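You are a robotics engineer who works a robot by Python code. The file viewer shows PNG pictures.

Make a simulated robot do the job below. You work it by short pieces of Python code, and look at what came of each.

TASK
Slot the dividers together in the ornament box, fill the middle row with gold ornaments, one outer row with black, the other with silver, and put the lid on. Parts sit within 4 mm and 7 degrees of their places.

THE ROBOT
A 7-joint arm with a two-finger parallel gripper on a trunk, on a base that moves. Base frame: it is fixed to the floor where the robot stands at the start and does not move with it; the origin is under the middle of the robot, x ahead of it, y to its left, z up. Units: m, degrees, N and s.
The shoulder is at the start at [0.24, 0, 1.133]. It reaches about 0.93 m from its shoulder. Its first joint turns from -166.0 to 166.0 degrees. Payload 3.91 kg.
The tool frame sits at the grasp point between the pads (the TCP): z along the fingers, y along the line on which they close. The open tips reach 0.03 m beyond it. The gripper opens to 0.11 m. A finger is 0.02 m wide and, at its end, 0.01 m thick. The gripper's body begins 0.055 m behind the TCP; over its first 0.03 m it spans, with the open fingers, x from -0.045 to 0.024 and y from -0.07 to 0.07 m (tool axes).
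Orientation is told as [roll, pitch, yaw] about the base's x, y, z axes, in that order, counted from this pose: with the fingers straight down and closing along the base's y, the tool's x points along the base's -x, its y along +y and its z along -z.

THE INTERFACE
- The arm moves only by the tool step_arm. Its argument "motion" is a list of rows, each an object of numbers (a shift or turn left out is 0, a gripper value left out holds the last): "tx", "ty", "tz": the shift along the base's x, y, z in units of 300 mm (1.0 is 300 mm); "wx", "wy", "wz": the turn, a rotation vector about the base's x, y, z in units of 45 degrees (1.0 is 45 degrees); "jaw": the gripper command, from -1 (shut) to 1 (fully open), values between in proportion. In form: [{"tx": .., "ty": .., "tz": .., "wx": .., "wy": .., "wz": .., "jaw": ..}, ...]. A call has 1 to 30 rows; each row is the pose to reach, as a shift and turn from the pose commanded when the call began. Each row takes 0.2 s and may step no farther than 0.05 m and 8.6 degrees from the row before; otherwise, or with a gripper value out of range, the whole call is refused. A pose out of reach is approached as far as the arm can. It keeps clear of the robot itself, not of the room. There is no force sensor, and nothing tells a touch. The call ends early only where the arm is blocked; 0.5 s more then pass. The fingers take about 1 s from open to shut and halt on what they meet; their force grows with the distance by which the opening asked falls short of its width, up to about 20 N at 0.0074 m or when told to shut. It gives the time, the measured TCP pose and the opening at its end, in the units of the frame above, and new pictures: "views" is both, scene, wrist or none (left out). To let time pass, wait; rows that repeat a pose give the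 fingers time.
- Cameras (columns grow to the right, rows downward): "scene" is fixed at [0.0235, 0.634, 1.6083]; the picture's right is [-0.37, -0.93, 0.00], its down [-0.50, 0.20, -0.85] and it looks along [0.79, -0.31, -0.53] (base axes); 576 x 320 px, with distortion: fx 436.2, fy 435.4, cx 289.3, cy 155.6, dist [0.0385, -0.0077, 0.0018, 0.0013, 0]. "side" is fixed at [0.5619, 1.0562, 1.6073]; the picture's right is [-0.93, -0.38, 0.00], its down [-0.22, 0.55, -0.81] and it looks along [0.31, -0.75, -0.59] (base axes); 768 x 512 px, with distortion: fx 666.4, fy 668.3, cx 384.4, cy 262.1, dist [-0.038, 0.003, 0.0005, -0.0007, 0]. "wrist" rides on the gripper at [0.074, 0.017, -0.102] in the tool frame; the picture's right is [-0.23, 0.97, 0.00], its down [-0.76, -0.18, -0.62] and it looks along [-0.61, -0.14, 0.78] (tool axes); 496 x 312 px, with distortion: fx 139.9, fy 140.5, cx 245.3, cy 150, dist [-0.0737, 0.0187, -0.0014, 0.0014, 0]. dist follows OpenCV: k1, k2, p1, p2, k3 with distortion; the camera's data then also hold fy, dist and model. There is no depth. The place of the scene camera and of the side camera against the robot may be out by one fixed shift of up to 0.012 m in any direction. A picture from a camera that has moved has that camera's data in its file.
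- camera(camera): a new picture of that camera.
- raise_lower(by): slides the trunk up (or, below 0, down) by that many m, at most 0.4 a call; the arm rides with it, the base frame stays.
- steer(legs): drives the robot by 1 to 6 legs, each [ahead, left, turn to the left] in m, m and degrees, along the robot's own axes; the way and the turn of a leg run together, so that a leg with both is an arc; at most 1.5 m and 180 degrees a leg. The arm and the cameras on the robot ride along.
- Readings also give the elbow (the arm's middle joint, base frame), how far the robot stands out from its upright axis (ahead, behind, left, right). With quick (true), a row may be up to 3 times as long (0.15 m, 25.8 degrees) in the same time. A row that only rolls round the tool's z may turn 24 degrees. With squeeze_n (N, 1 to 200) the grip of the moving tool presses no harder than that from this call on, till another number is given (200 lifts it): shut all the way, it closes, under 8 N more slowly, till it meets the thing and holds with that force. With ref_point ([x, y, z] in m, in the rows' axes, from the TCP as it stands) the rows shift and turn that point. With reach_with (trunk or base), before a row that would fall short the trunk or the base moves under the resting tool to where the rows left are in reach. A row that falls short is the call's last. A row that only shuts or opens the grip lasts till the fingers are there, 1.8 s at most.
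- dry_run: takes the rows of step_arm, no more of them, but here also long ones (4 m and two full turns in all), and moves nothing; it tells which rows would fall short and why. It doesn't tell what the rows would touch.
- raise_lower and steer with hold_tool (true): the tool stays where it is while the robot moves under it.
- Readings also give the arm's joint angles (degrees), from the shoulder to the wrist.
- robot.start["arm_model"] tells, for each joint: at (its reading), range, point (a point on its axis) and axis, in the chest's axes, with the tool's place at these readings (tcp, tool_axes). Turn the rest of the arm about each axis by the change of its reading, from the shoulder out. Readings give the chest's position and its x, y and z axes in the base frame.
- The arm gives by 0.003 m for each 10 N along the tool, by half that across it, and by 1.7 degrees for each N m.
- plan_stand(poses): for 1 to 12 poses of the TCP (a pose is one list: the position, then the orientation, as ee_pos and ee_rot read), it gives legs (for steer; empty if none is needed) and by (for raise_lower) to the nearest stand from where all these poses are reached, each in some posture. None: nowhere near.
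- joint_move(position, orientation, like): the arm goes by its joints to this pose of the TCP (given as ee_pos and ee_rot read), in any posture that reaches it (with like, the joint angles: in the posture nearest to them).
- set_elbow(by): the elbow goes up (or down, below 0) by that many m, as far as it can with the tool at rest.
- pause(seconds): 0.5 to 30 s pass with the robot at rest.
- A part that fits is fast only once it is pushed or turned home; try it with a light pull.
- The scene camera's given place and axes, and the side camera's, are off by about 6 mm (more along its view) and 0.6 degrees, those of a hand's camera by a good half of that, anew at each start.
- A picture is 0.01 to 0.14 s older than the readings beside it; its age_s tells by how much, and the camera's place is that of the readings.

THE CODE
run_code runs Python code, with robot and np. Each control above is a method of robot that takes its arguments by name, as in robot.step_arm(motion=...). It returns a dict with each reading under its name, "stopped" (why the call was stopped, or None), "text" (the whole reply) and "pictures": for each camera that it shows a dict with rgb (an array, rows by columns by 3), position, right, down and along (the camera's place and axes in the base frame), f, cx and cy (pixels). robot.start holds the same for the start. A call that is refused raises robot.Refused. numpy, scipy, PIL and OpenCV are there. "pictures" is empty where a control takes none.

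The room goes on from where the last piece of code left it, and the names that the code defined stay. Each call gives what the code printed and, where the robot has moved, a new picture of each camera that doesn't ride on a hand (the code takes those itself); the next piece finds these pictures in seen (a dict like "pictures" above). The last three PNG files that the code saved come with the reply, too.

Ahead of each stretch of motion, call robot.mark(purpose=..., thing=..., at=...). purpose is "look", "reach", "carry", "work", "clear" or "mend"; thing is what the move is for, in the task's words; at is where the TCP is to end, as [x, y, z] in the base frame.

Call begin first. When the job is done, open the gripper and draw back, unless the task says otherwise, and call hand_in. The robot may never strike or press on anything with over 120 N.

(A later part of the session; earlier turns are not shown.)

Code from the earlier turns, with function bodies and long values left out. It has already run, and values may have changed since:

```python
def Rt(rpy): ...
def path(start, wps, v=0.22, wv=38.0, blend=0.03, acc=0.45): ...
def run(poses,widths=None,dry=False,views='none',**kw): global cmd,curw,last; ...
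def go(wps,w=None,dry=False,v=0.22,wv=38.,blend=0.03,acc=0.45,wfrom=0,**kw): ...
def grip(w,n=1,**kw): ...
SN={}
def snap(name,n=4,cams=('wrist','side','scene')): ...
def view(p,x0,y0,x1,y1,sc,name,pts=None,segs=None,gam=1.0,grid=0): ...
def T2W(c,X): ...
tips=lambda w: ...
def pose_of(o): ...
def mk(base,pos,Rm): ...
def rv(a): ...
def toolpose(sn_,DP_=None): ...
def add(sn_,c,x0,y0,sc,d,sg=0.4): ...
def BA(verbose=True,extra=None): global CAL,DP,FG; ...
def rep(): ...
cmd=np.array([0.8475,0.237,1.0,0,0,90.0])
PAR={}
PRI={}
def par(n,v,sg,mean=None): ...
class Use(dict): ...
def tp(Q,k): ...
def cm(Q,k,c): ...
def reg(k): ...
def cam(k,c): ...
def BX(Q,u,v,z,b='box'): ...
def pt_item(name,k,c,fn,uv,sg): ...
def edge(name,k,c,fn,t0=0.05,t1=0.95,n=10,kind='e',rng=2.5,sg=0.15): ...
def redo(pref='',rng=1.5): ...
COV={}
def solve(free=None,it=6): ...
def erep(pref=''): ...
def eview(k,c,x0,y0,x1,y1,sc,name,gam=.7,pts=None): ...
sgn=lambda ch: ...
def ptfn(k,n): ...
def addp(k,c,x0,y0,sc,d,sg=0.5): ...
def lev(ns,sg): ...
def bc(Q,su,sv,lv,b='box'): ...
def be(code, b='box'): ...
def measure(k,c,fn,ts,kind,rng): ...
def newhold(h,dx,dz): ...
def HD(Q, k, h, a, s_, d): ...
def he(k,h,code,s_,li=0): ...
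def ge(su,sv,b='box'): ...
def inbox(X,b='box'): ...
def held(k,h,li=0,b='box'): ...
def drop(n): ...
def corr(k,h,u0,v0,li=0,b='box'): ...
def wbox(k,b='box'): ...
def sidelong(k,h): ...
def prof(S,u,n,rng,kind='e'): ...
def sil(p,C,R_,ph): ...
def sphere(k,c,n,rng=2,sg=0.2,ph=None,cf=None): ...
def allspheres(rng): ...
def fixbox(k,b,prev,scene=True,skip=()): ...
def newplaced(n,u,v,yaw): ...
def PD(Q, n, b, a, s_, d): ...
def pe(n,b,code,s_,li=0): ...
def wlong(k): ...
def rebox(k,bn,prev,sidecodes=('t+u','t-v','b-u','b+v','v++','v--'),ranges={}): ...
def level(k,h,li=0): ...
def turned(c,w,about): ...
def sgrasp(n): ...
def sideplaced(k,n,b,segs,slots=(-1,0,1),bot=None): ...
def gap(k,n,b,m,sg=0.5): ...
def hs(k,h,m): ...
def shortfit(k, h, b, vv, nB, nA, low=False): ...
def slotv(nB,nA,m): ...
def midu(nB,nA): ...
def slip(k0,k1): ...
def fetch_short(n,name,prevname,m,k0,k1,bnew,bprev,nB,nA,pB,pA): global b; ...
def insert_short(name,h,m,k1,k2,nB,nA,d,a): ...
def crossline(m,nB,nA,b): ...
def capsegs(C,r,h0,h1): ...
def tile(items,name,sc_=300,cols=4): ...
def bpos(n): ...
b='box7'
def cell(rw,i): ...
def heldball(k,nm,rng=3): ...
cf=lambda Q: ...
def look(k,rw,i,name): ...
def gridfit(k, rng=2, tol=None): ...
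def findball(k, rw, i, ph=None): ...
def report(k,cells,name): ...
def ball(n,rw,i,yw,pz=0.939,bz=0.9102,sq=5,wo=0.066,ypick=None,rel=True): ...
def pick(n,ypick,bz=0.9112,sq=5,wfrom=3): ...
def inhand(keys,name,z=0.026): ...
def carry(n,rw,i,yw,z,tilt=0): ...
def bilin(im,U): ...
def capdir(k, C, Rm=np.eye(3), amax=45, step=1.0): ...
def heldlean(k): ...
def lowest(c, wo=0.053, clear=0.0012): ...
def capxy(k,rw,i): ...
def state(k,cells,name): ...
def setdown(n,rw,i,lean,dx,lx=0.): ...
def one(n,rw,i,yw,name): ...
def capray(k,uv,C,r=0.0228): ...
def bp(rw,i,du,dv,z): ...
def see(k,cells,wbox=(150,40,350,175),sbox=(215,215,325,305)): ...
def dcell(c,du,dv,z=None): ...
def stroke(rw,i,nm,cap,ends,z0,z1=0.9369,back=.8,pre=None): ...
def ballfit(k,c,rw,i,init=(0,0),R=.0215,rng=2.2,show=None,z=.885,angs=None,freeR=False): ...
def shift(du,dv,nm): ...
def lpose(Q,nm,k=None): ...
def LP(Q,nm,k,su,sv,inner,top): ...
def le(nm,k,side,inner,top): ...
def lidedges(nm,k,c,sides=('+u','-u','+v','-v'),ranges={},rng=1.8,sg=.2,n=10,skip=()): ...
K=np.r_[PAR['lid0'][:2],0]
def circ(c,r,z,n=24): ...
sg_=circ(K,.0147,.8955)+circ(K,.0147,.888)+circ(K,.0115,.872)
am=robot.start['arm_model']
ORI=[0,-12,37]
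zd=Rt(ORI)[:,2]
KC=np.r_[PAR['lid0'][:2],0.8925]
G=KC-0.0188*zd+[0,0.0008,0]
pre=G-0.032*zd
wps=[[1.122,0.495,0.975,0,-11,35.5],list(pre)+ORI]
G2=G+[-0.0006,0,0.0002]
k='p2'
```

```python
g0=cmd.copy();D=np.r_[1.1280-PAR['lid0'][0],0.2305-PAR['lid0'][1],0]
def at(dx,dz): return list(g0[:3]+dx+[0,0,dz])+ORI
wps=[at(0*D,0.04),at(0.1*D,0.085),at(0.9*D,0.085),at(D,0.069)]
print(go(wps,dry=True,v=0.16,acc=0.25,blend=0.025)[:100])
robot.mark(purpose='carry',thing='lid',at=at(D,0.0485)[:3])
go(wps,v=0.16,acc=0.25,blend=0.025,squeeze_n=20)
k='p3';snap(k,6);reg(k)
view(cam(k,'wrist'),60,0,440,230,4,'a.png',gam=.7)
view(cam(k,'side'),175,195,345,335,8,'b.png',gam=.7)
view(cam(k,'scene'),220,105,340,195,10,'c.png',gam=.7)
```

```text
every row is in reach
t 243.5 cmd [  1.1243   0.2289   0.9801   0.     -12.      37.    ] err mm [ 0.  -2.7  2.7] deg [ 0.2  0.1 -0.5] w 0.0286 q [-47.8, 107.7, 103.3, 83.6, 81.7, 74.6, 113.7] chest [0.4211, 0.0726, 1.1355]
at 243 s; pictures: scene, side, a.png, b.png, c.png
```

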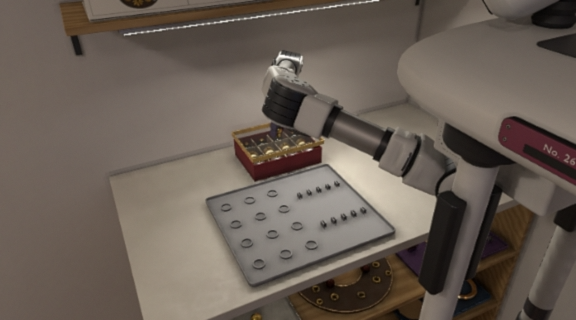

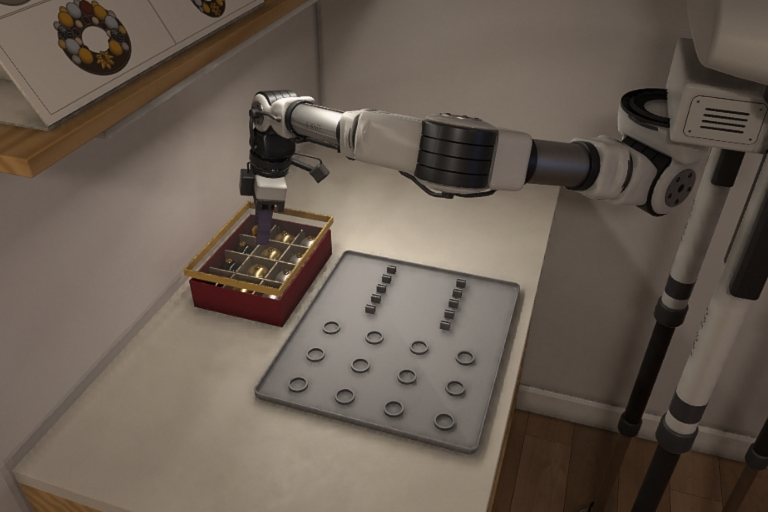

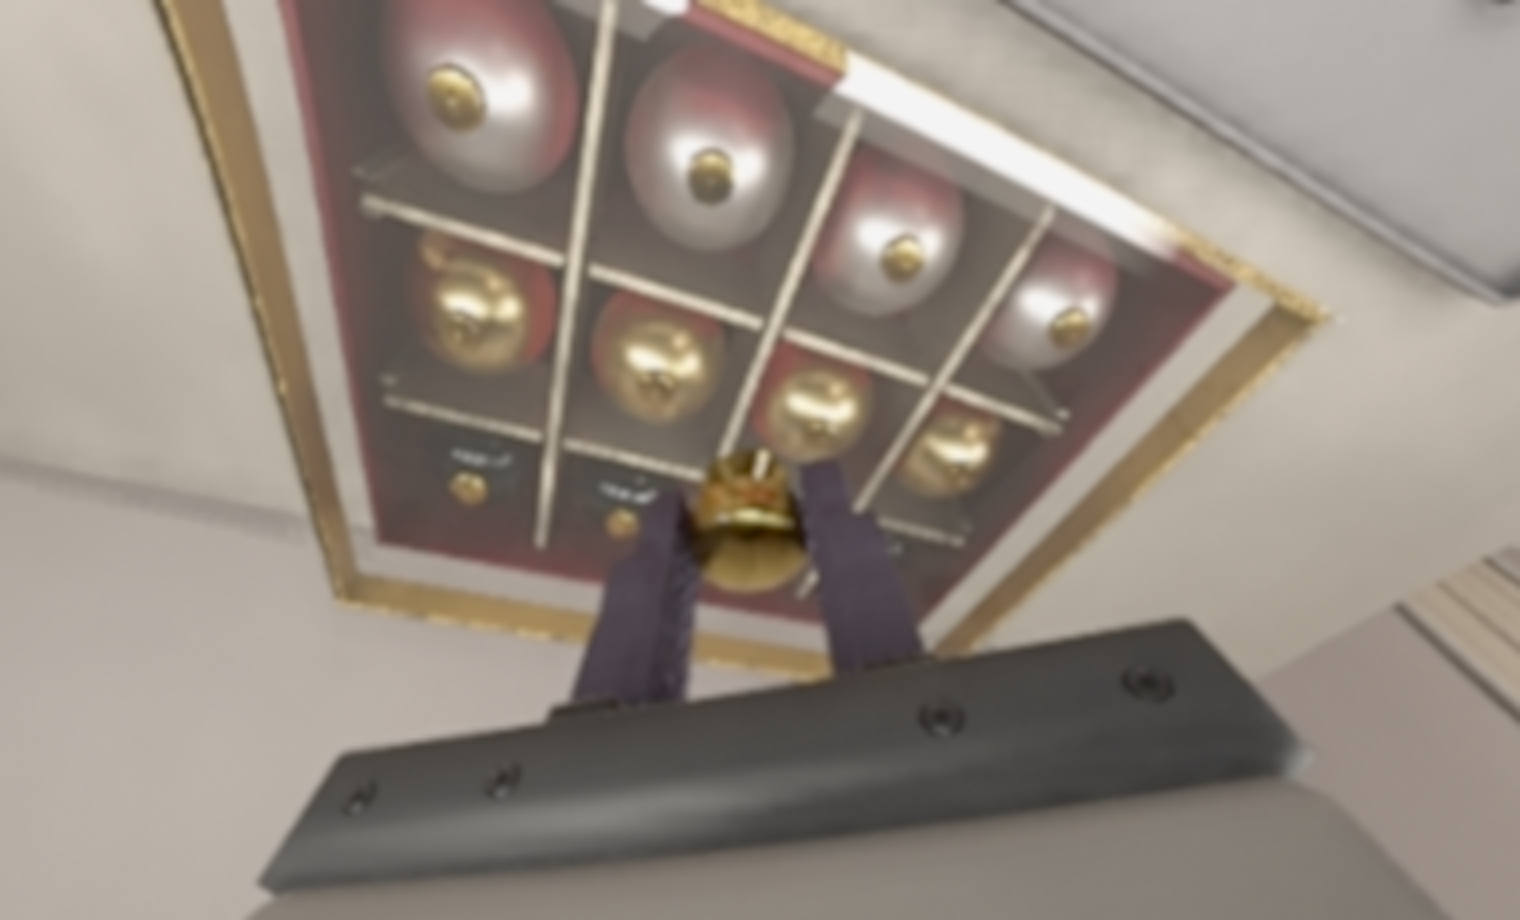

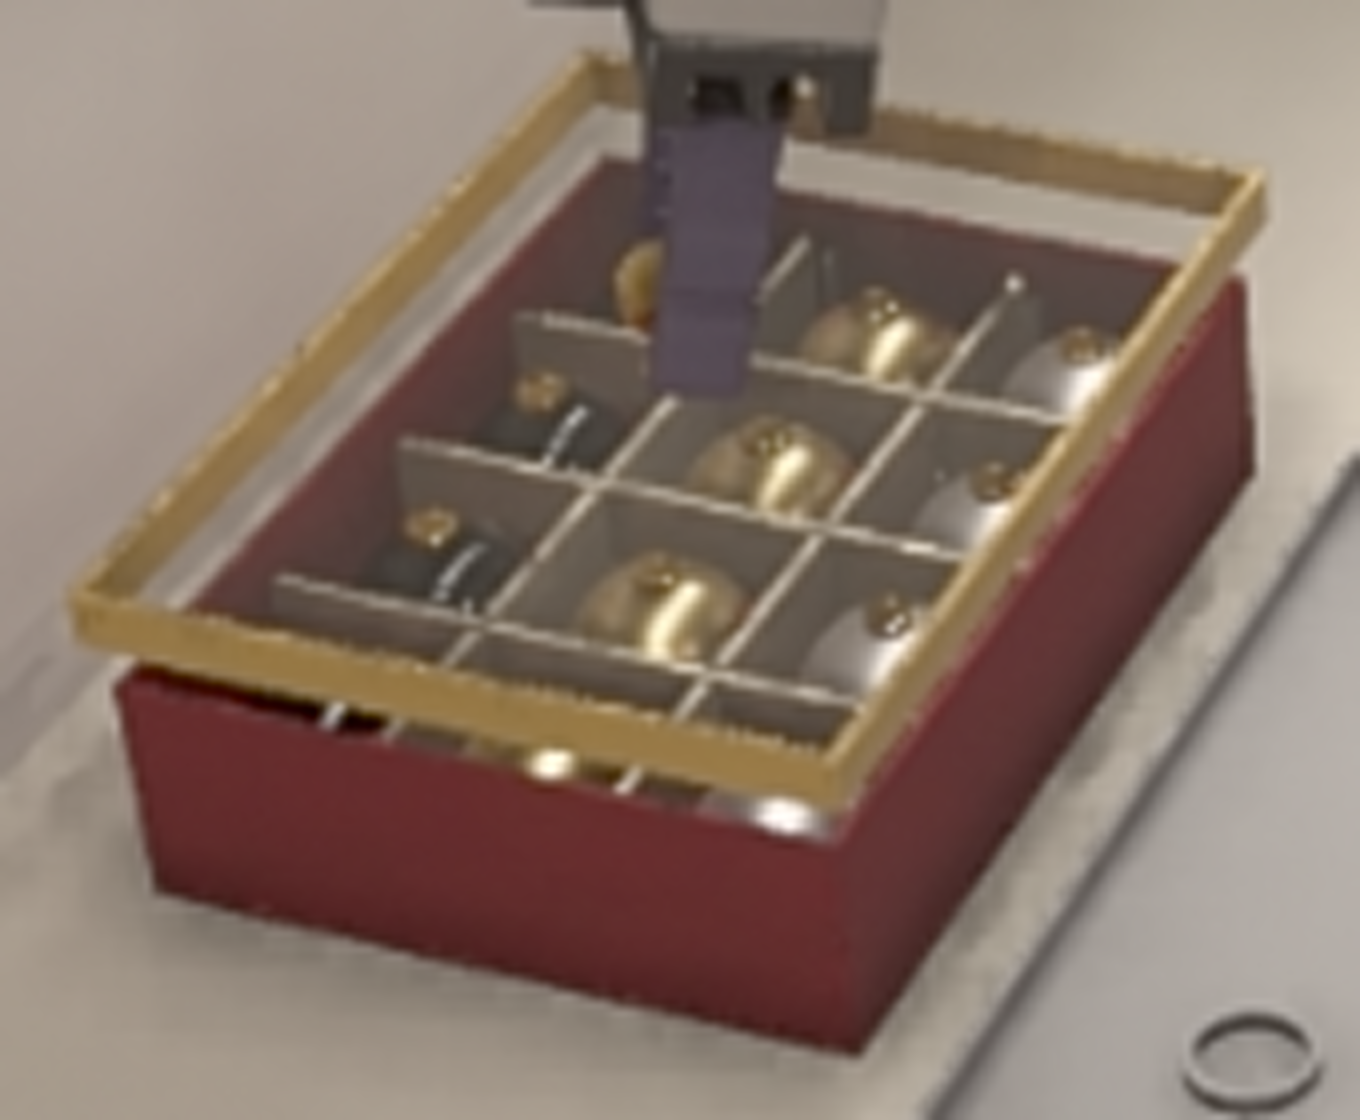

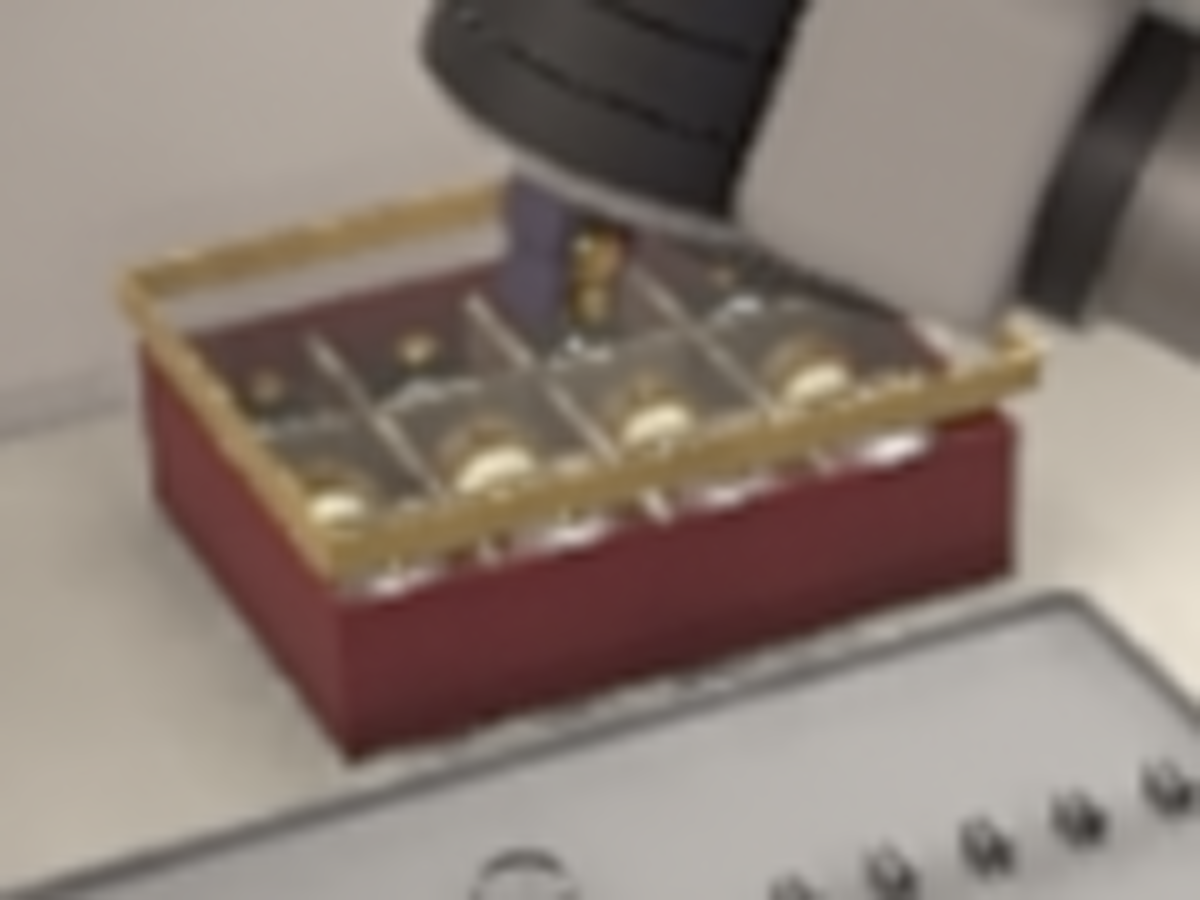

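```python
def lidfit(k,nm,init,wr={'+u':(.08,.38),'+v':(.1,.75),'-v':(.3,.92),'-u':(.78,.95)},grid=True):
    par(nm,init,[.004,.004,.004,.02,.02,.02])
    if grid:
        gridfit(k)
        for cd,(t0,t1) in {'t-v':(.25,.92),'t+v':(.1,.8),'t+u':(.06,.4)}.items(): edge('B'+cd,k,'wrist',be(cd,b),t0,t1,8,kind='g',rng=2,sg=.25)
        solve(['dp_'+k],3)
    for rng in(2.2,1.3):
        lidedges(nm,k,'side',ranges={'-v':(.08,.5),'+u':(.08,.9)},rng=rng)
        lidedges(nm,k,'scene',sides=('+u','-u','+v'),ranges={'+u':(.55,.93)},rng=rng*.7,sg=.35)
        lidedges(nm,k,'wrist',ranges=wr,rng=rng+.3,sg=.3)
        solve([nm,'dp_'+k],4)
    a=PAR[nm];print(nm,'in box mm',(inbox(a[:3],b)*1000).round(2),'tilt',np.degrees(a[3:5]).round(2),'dyaw',np.degrees(a[5]-PAR[b][2]).round(2),'sd',(COV[nm]*1000).round(2),'dp',(PAR['dp_'+k]*1000).round(1))
rebox(k,'box9',b,sidecodes=('b-u','b+v','v++','v--'),ranges={'v--':(.3,.85)})
lidfit('p3','lid3',[1.1275,.2295,.9285,0,0,PAR[b][2]])
erep('p3.side');erep('p3.scene');erep('p3.wrist')
eview(k,'wrist',60,0,440,230,4,'a.png');eview(k,'side',175,195,345,335,8,'b.png');eview(k,'scene',220,105,340,195,10,'c.png')
```

```text
box9 [1.128  0.2309] 4.0 moved mm [-0.13  0.53] 0.05
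lid3 in box mm [  0.51  -0.99 928.83] tilt [0.13 0.07] dyaw 0.08 sd [0.19 0.17 0.18 1.27 1.73 1.86] dp [ 0.7 -0.5 -0.3  1.6  1.1 -1. ]
p3.side.box9b-u n6 -0.03±0.05 | p3.side.box9b+v n6 0.02±0.09 | p3.side.box9v++ n6 0.00±0.07 | p3.side.box9v-- n6 0.01±0.17 | p3.side.Llid3+uot n10 0.91±0.51 | p3.side.Llid3+uib n10 -0.15±0.11 | p3.side.Llid3-uob n5 -0.27±0.15 | p3.side.Llid3-uit n8 0.30±0.64 | p3.side.Llid3+vob n8 0.12±0.14 | p3.side.Llid3+vit n10 -0.24±0.36 | p3.side.Llid3-vot n10 0.05±0.19 | p3.side.Llid3-vib n10 -0.20±0.11
p3.scene.Llid3+uot n10 -0.10±0.27 | p3.scene.Llid3+uib n10 -0.11±0.07 | p3.scene.Llid3-uob n8 0.35±0.41 | p3.scene.Llid3-uit n8 0.39±0.22 | p3.scene.Llid3+vob n10 0.12±0.18 | p3.scene.Llid3+vit n10 -0.19±0.34
p3.wrist.GL-10 n3 -0.05±0.09 | p3.wrist.GL-11 n3 0.10±0.03 | p3.wrist.GL-12 n3 0.25±0.06 | p3.wrist.GL-13 n3 0.31±0.02 | p3.wrist.GL10 n3 -0.14±0.05 | p3.wrist.GS-1mid n3 -0.06±0.08 | p3.wrist.GS-1near n3 -0.20±0.26 | p3.wrist.GS0mid n3 -0.12±0.03 | p3.wrist.GS0near n3 0.03±0.02 | p3.wrist.GS1near n3 0.25±0.03 | p3.wrist.Bt-v n8 -0.04±0.06 | p3.wrist.Bt+v n8 -0.08±0.08 | p3.wrist.Bt+u n7 0.02±0.06 | p3.wrist.Llid3+uot n9 -0.26±0.71 | p3.wrist.Llid3+uib n10 -0.21±0.10 | p3.wrist.Llid3-uot n8 -0.42±0.47 | p3.wrist.Llid3-uib n9 0.30±0.40 | p3.wrist.Llid3+vot n10 -0.47±0.42 | p3.wrist.Llid3+vib n10 0.47±0.04 | p3.wrist.Llid3-vot n10 0.28±0.23 | p3.wrist.Llid3-vib n10 -0.13±0.11
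at 243 s; pictures: a.png, b.png, c.png
```

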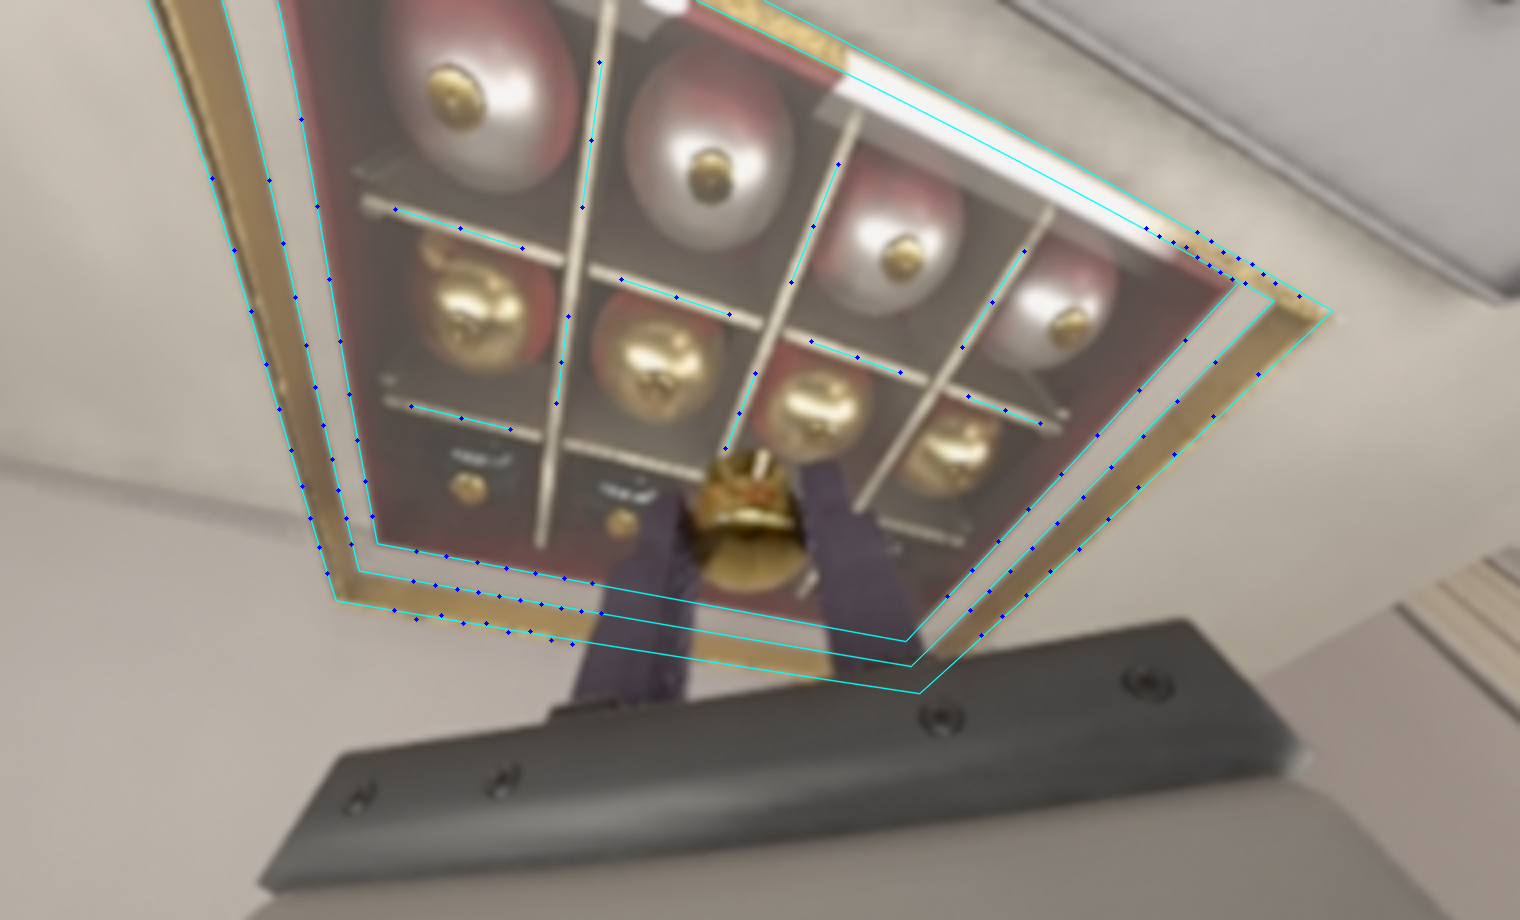

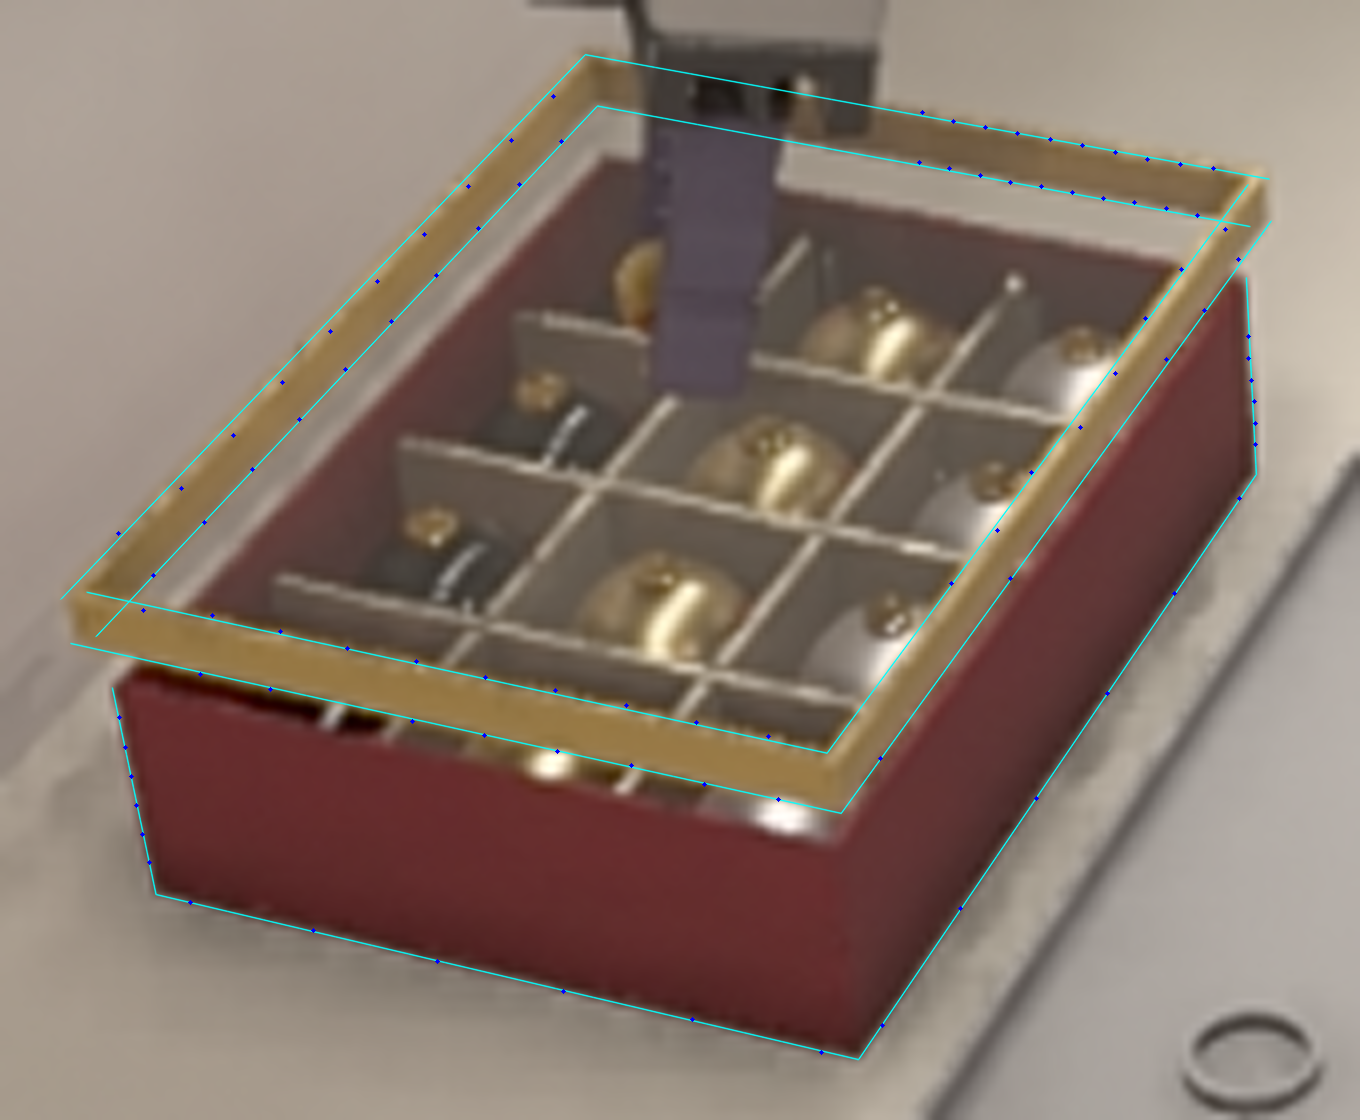

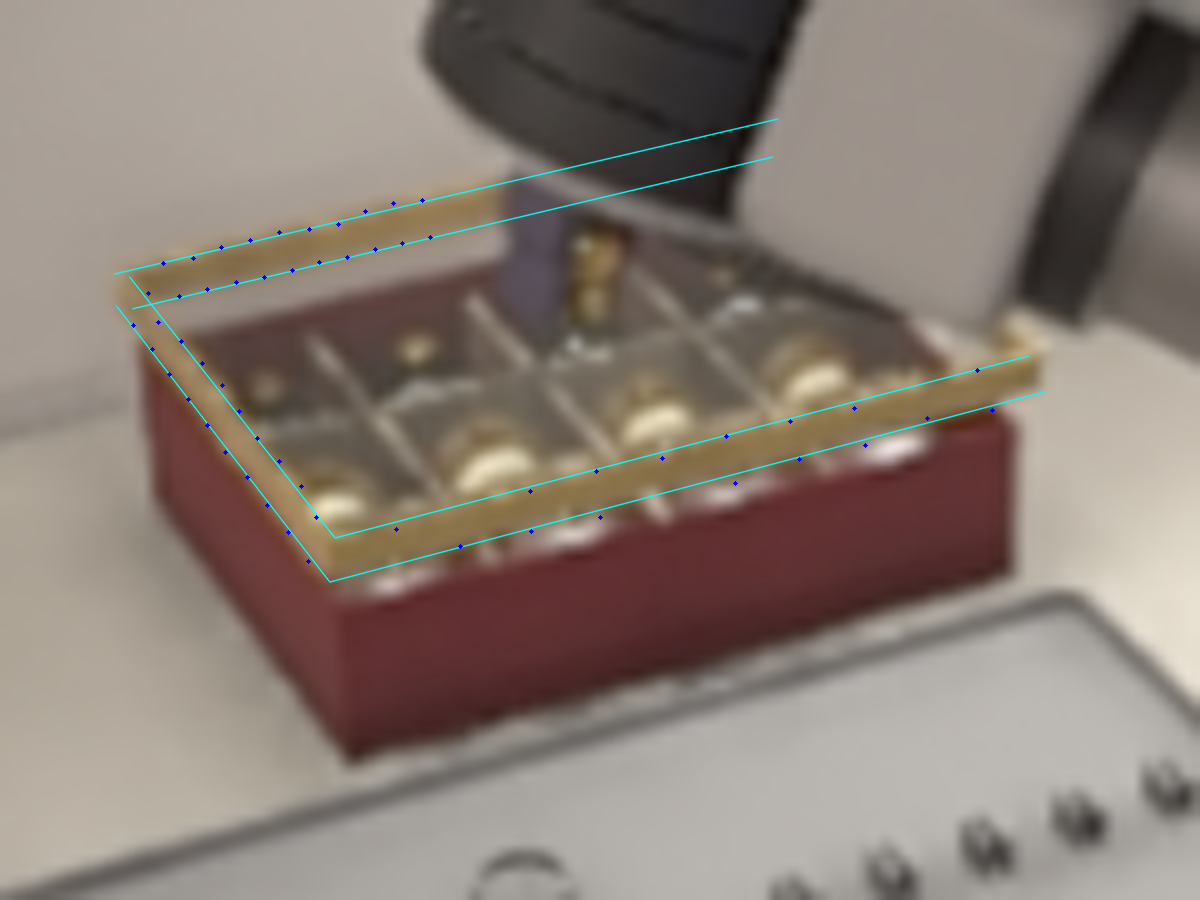

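```python
c1=dcell(cmd,-0.4,1.0,cmd[2]-0.006);c2=c1.copy();c2[2]=cmd[2]-0.0165
robot.mark(purpose='carry',thing='lid',at=list(c2[:3]))
go([list(c1),list(c2)],v=0.022,acc=0.06,blend=0.003)
k='p4';snap(k,6);reg(k)
a=PAR['lid3'].copy();a[:3]+=cmd[:3]-SN['p3']['cmd'][:3]
lidfit(k,'lid4',a)
view(cam(k,'wrist'),60,0,440,230,4,'a.png',gam=.7);eview(k,'side',175,195,345,335,8,'b.png')
```

```text
t 244.9 cmd [  1.1238   0.2299   0.9636   0.     -12.      37.    ] err mm [ 0.8 -1.6  2. ] deg [ 0.1  0.1 -0.5] w 0.0286 q [-47.8, 106.4, 104.4, 83.9, 82.9, 73.3, 113.3] chest [0.4212, 0.0725, 1.1355]
lid4 in box mm [ -0.27   1.52 913.63] tilt [-0.4  -0.13] dyaw -0.42 sd [0.2  0.19 0.19 1.38 1.79 1.95] dp [ 0.7 -0.6 -0.2  7.   1.6  0.8]
at 245 s; pictures: scene, side, a.png, b.png
```

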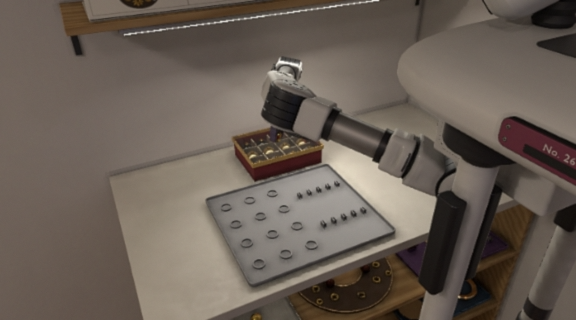

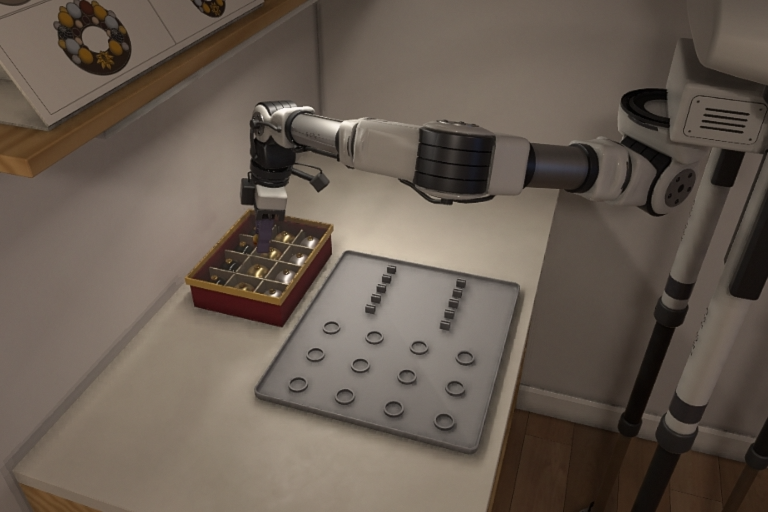

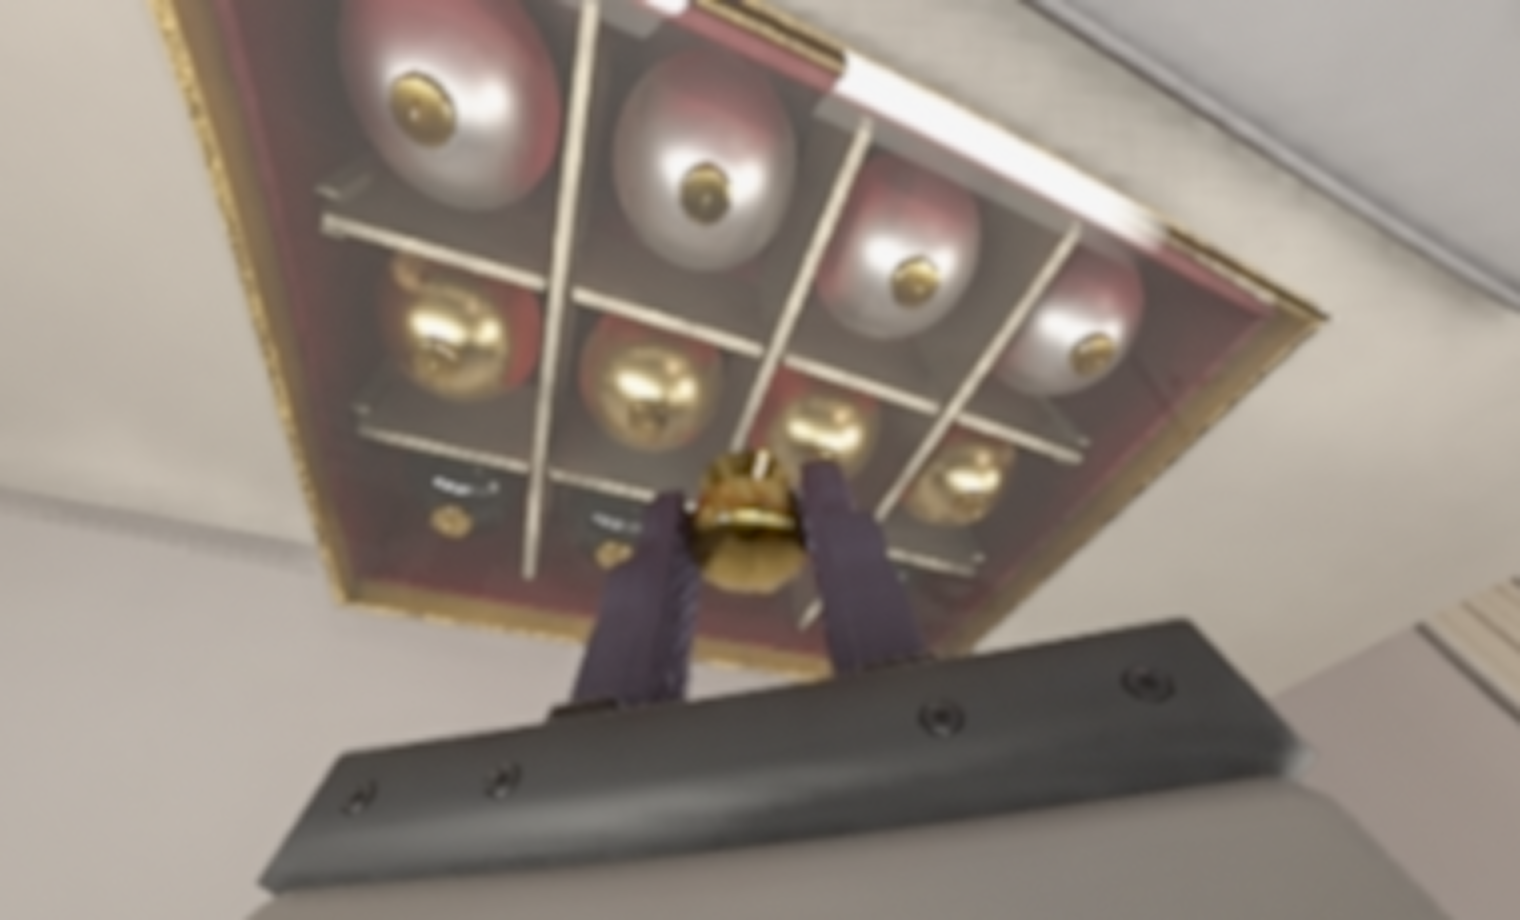

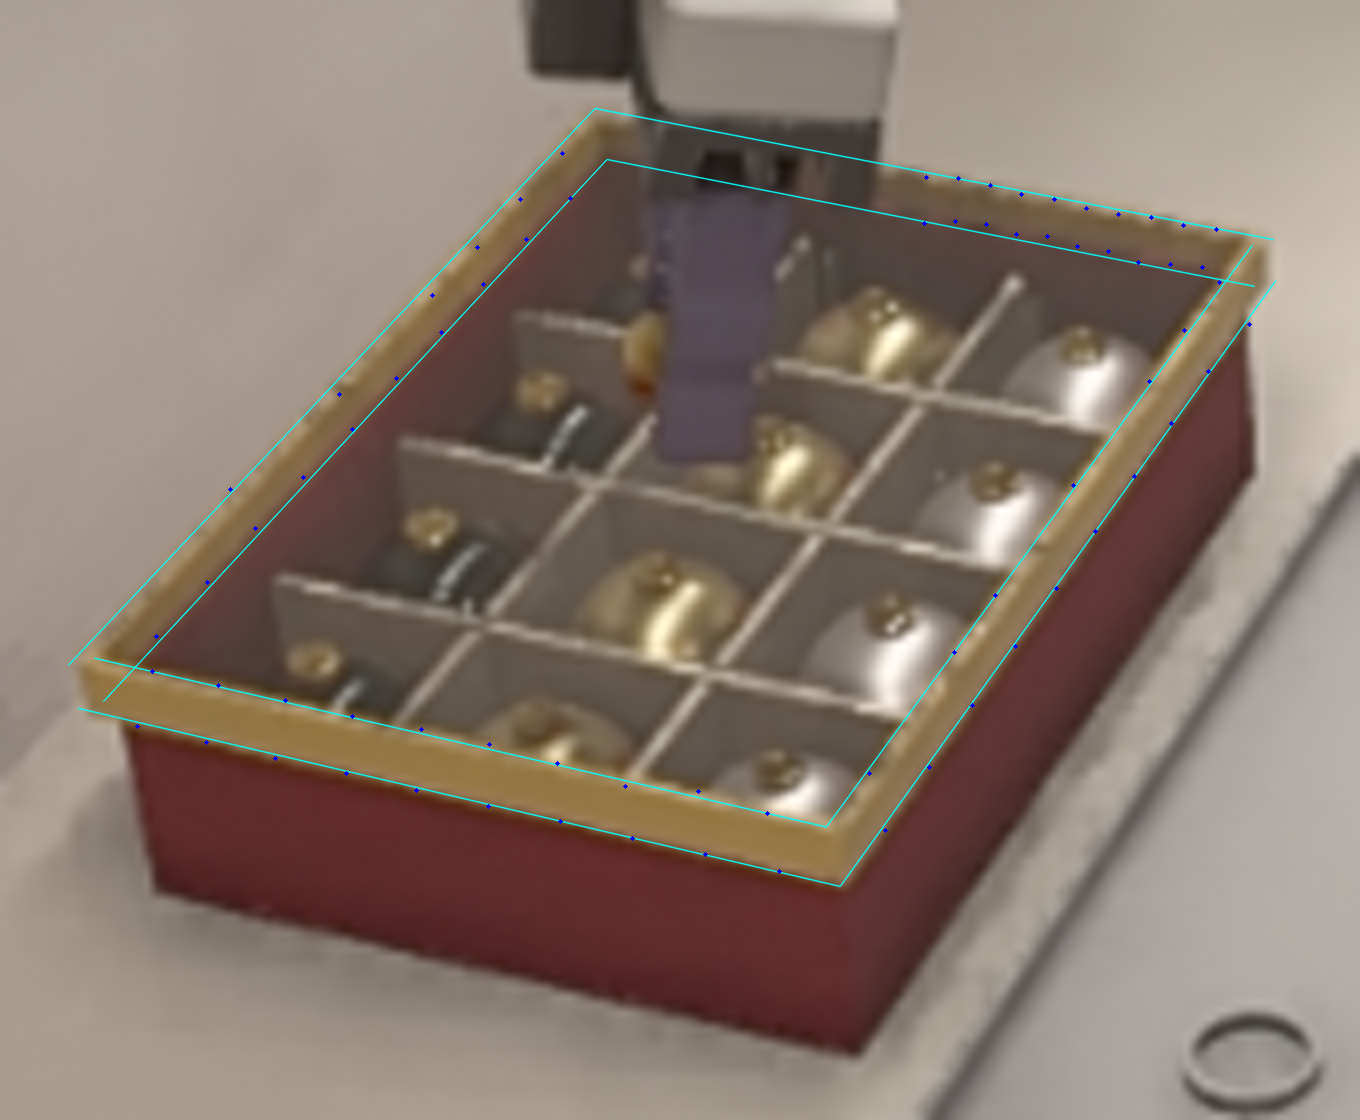

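```python
c2=cmd.copy();c2[2]-=0.0098
robot.mark(purpose='work',thing='lid',at=list(c2[:3]))
go([list(c2)],v=0.014,acc=0.04)
k='p5';snap(k,6);reg(k)
PAR['dp_'+k][2]=0.003;PRI['dp_'+k][0][2]=0.002
gridfit(k);PRI['dp_'+k][1][:3]=0.003;solve(['dp_'+k],3);gridfit(k);PRI['dp_'+k][1][:3]=0.003;solve(['dp_'+k],3)
print('dp',(PAR['dp_'+k]*1000).round(1))
def lidfit2(k,nm,init,wrist=True):
    par(nm,init,[.003,.003,.004,.02,.02,.01])
    for rng in(2.,1.3):
        lidedges(nm,k,'side',ranges={'-v':(.08,.5),'+u':(.08,.9)},rng=rng,skip=('+uib','-vib'))
        lidedges(nm,k,'scene',sides=('+u','-u','+v'),ranges={'+u':(.55,.93)},rng=rng*.7,sg=.35,skip=('+uib',))
        if wrist: lidedges(nm,k,'wrist',ranges={'+u':(.08,.38),'+v':(.1,.75),'-v':(.3,.92),'-u':(.78,.95)},rng=rng,sg=.3,skip=('+uib','-vib','+vib','-uib'))
        solve([nm],4)
    a=PAR[nm];print(nm,'in box mm',(inbox(a[:3],b)*1000).round(2),'tilt',np.degrees(a[3:5]).round(2),'dyaw',np.degrees(a[5]-PAR[b][2]).round(2),'sd',(COV[nm]*1000).round(2))
lidfit2(k,'lid5',[1.128,.2305,.906,0,0,PAR[b][2]])
view(cam(k,'wrist'),60,0,440,230,4,'a.png',gam=.7);eview(k,'side',175,195,345,335,8,'b.png')
```

```text
t 246.3 cmd [  1.1238   0.2299   0.9538   0.     -12.      37.    ] err mm [-0.5 -1.   2.4] deg [ 0.2  0.  -0.3] w 0.0287 q [-47.6, 105.8, 105.0, 84.1, 83.7, 72.7, 112.6] chest [0.421, 0.0724, 1.1356]
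no edge p5.wrist.GS1near
dp [ 1.  -0.8 -0.3  1.4  0.2 -2.6]
no edge p5.wrist.Llid5+uot
no edge p5.wrist.Llid5-vot
lid5 in box mm [ -0.22   0.67 902.78] tilt [-0.05  0.67] dyaw -0.35 sd [0.17 0.18 0.19 1.49 2.01 1.84]
at 246 s; pictures: scene, side, a.png, b.png
```

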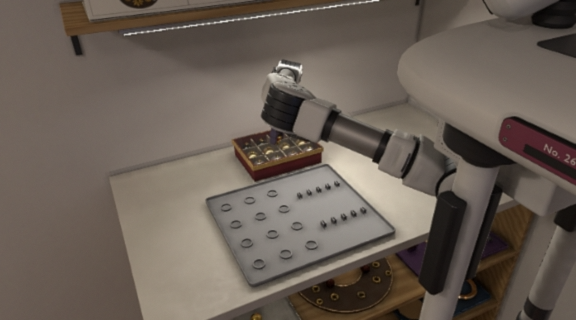

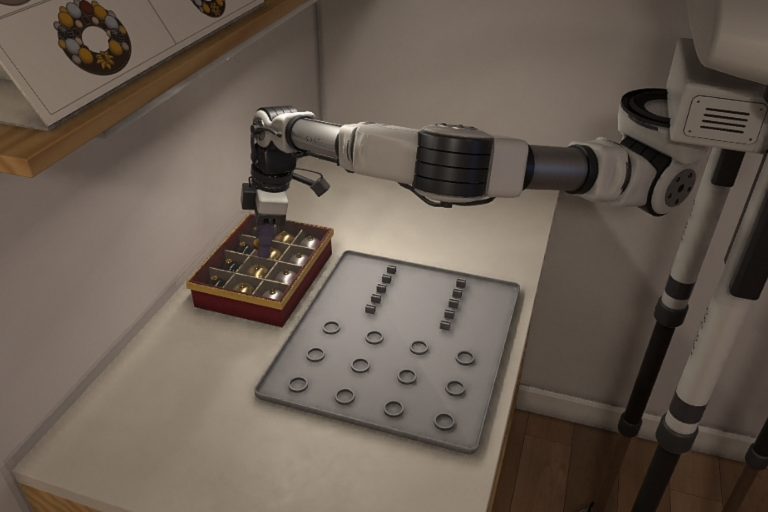

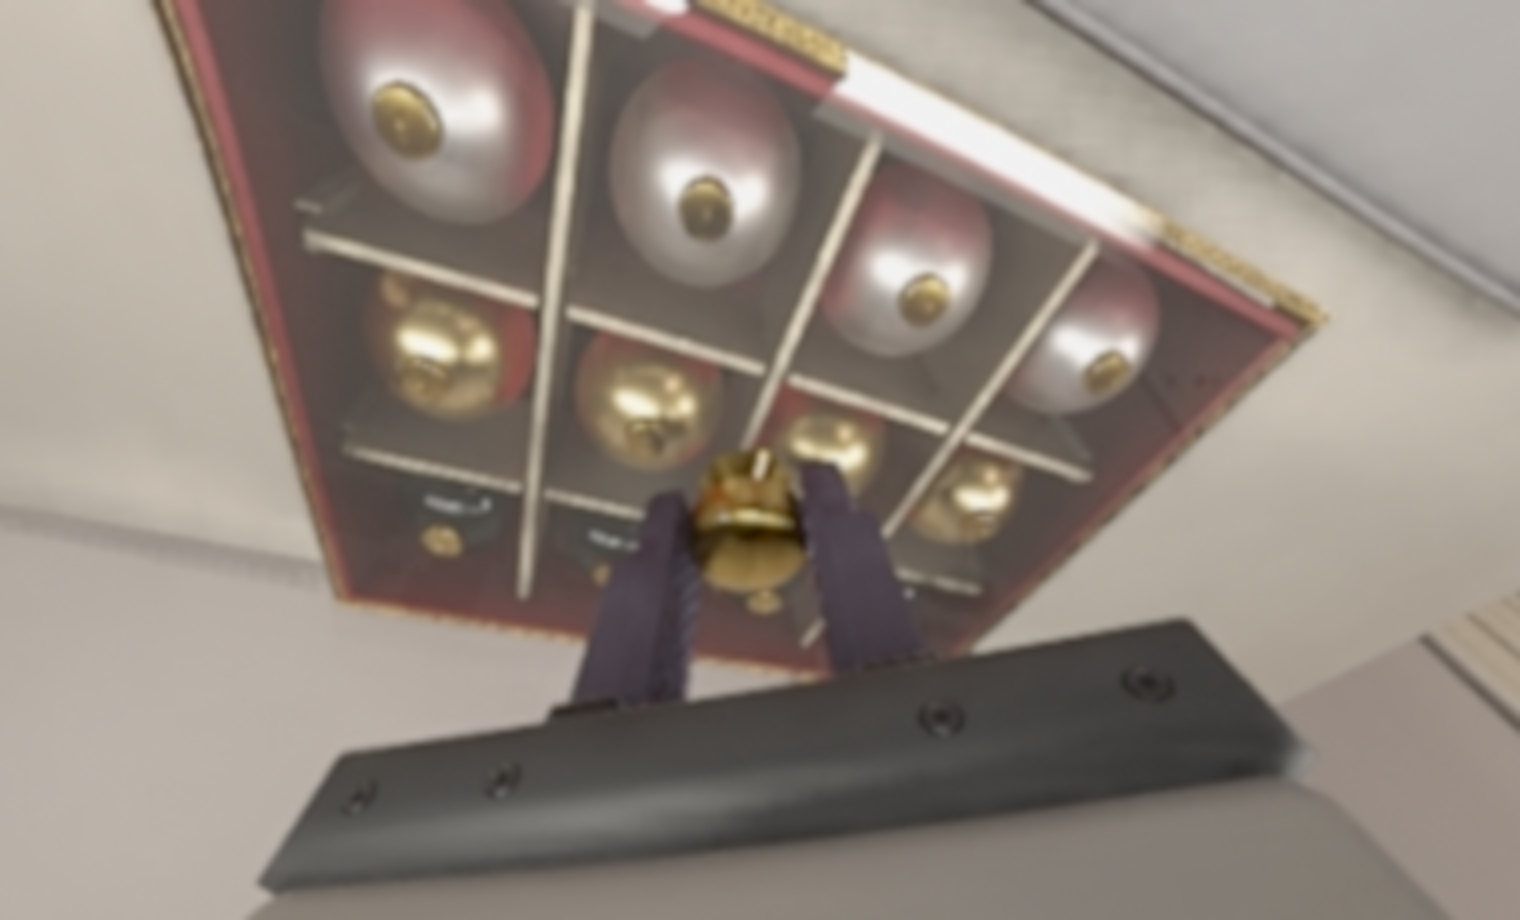

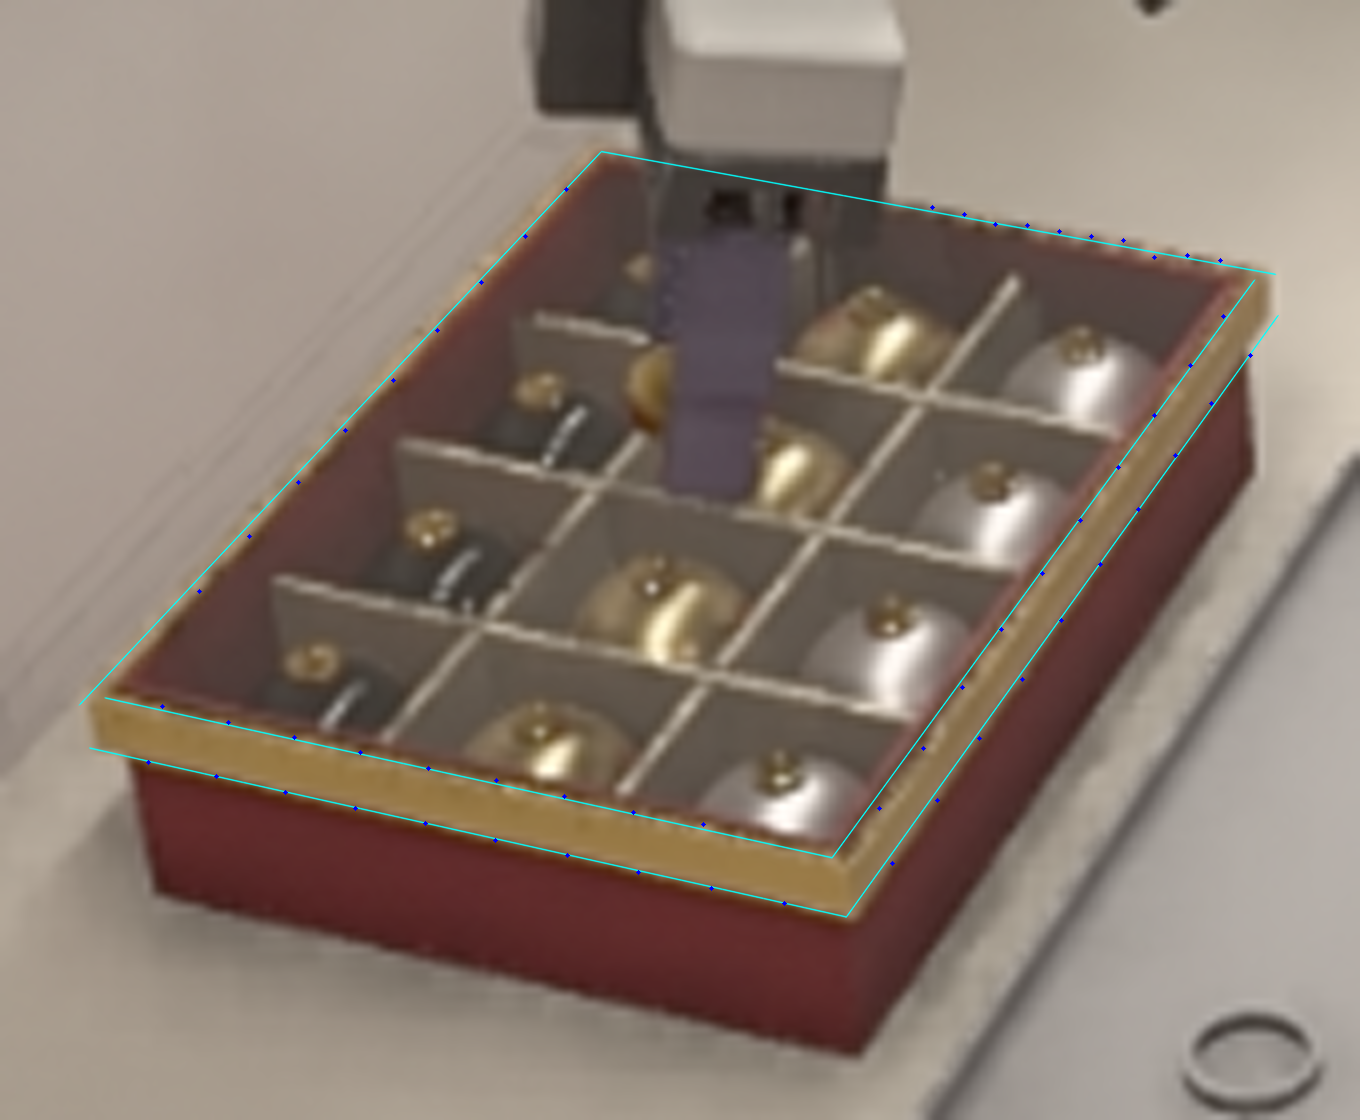

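```python
c2=cmd.copy();c2[2]-=0.0045
robot.mark(purpose='work',thing='lid',at=list(c2[:3]))
go([list(c2)],v=0.008,acc=0.03)
k='p6';snap(k,6);reg(k)
PAR['dp_'+k][:]=PAR['dp_p5'];PAR['dp_'+k][2]=0.003;PRI['dp_'+k][0][2]=0.003
for _ in range(2): gridfit(k);PRI['dp_'+k][1][:3]=0.003;solve(['dp_'+k],3)
print('dp',(PAR['dp_'+k]*1000).round(1),'hand z',tp(PAR,k)[0][2],tp(PAR,'p5')[0][2])
lidfit2(k,'lid6',[1.128,.2305,.903,0,0,PAR[b][2]])
view(cam(k,'wrist'),60,0,440,230,4,'a.png',gam=.7);view(cam(k,'side'),175,195,345,335,8,'b.png',gam=.7)
```

```text
t 247.4 cmd [  1.1238   0.2299   0.9493   0.     -12.      37.    ] err mm [-0.6 -1.   6.6] deg [ 0.2 -0.1 -0.3] w 0.0286 q [-47.6, 105.7, 105.1, 84.0, 83.8, 72.6, 112.6] chest [0.4209, 0.0737, 1.1359]
no edge p6.wrist.GS0mid
no edge p6.wrist.GS0mid
dp [ 1.  -0.9  2.4  1.4  0.3 -2.7] hand z 0.9543105586197819 0.9544486716188254
lid6 in box mm [  0.81  -0.09 901.77] tilt [ 0.09 -0.08] dyaw 0.34 sd [0.17 0.17 0.19 1.48 1.99 1.92]
at 247 s; pictures: scene, side, a.png, b.png
```

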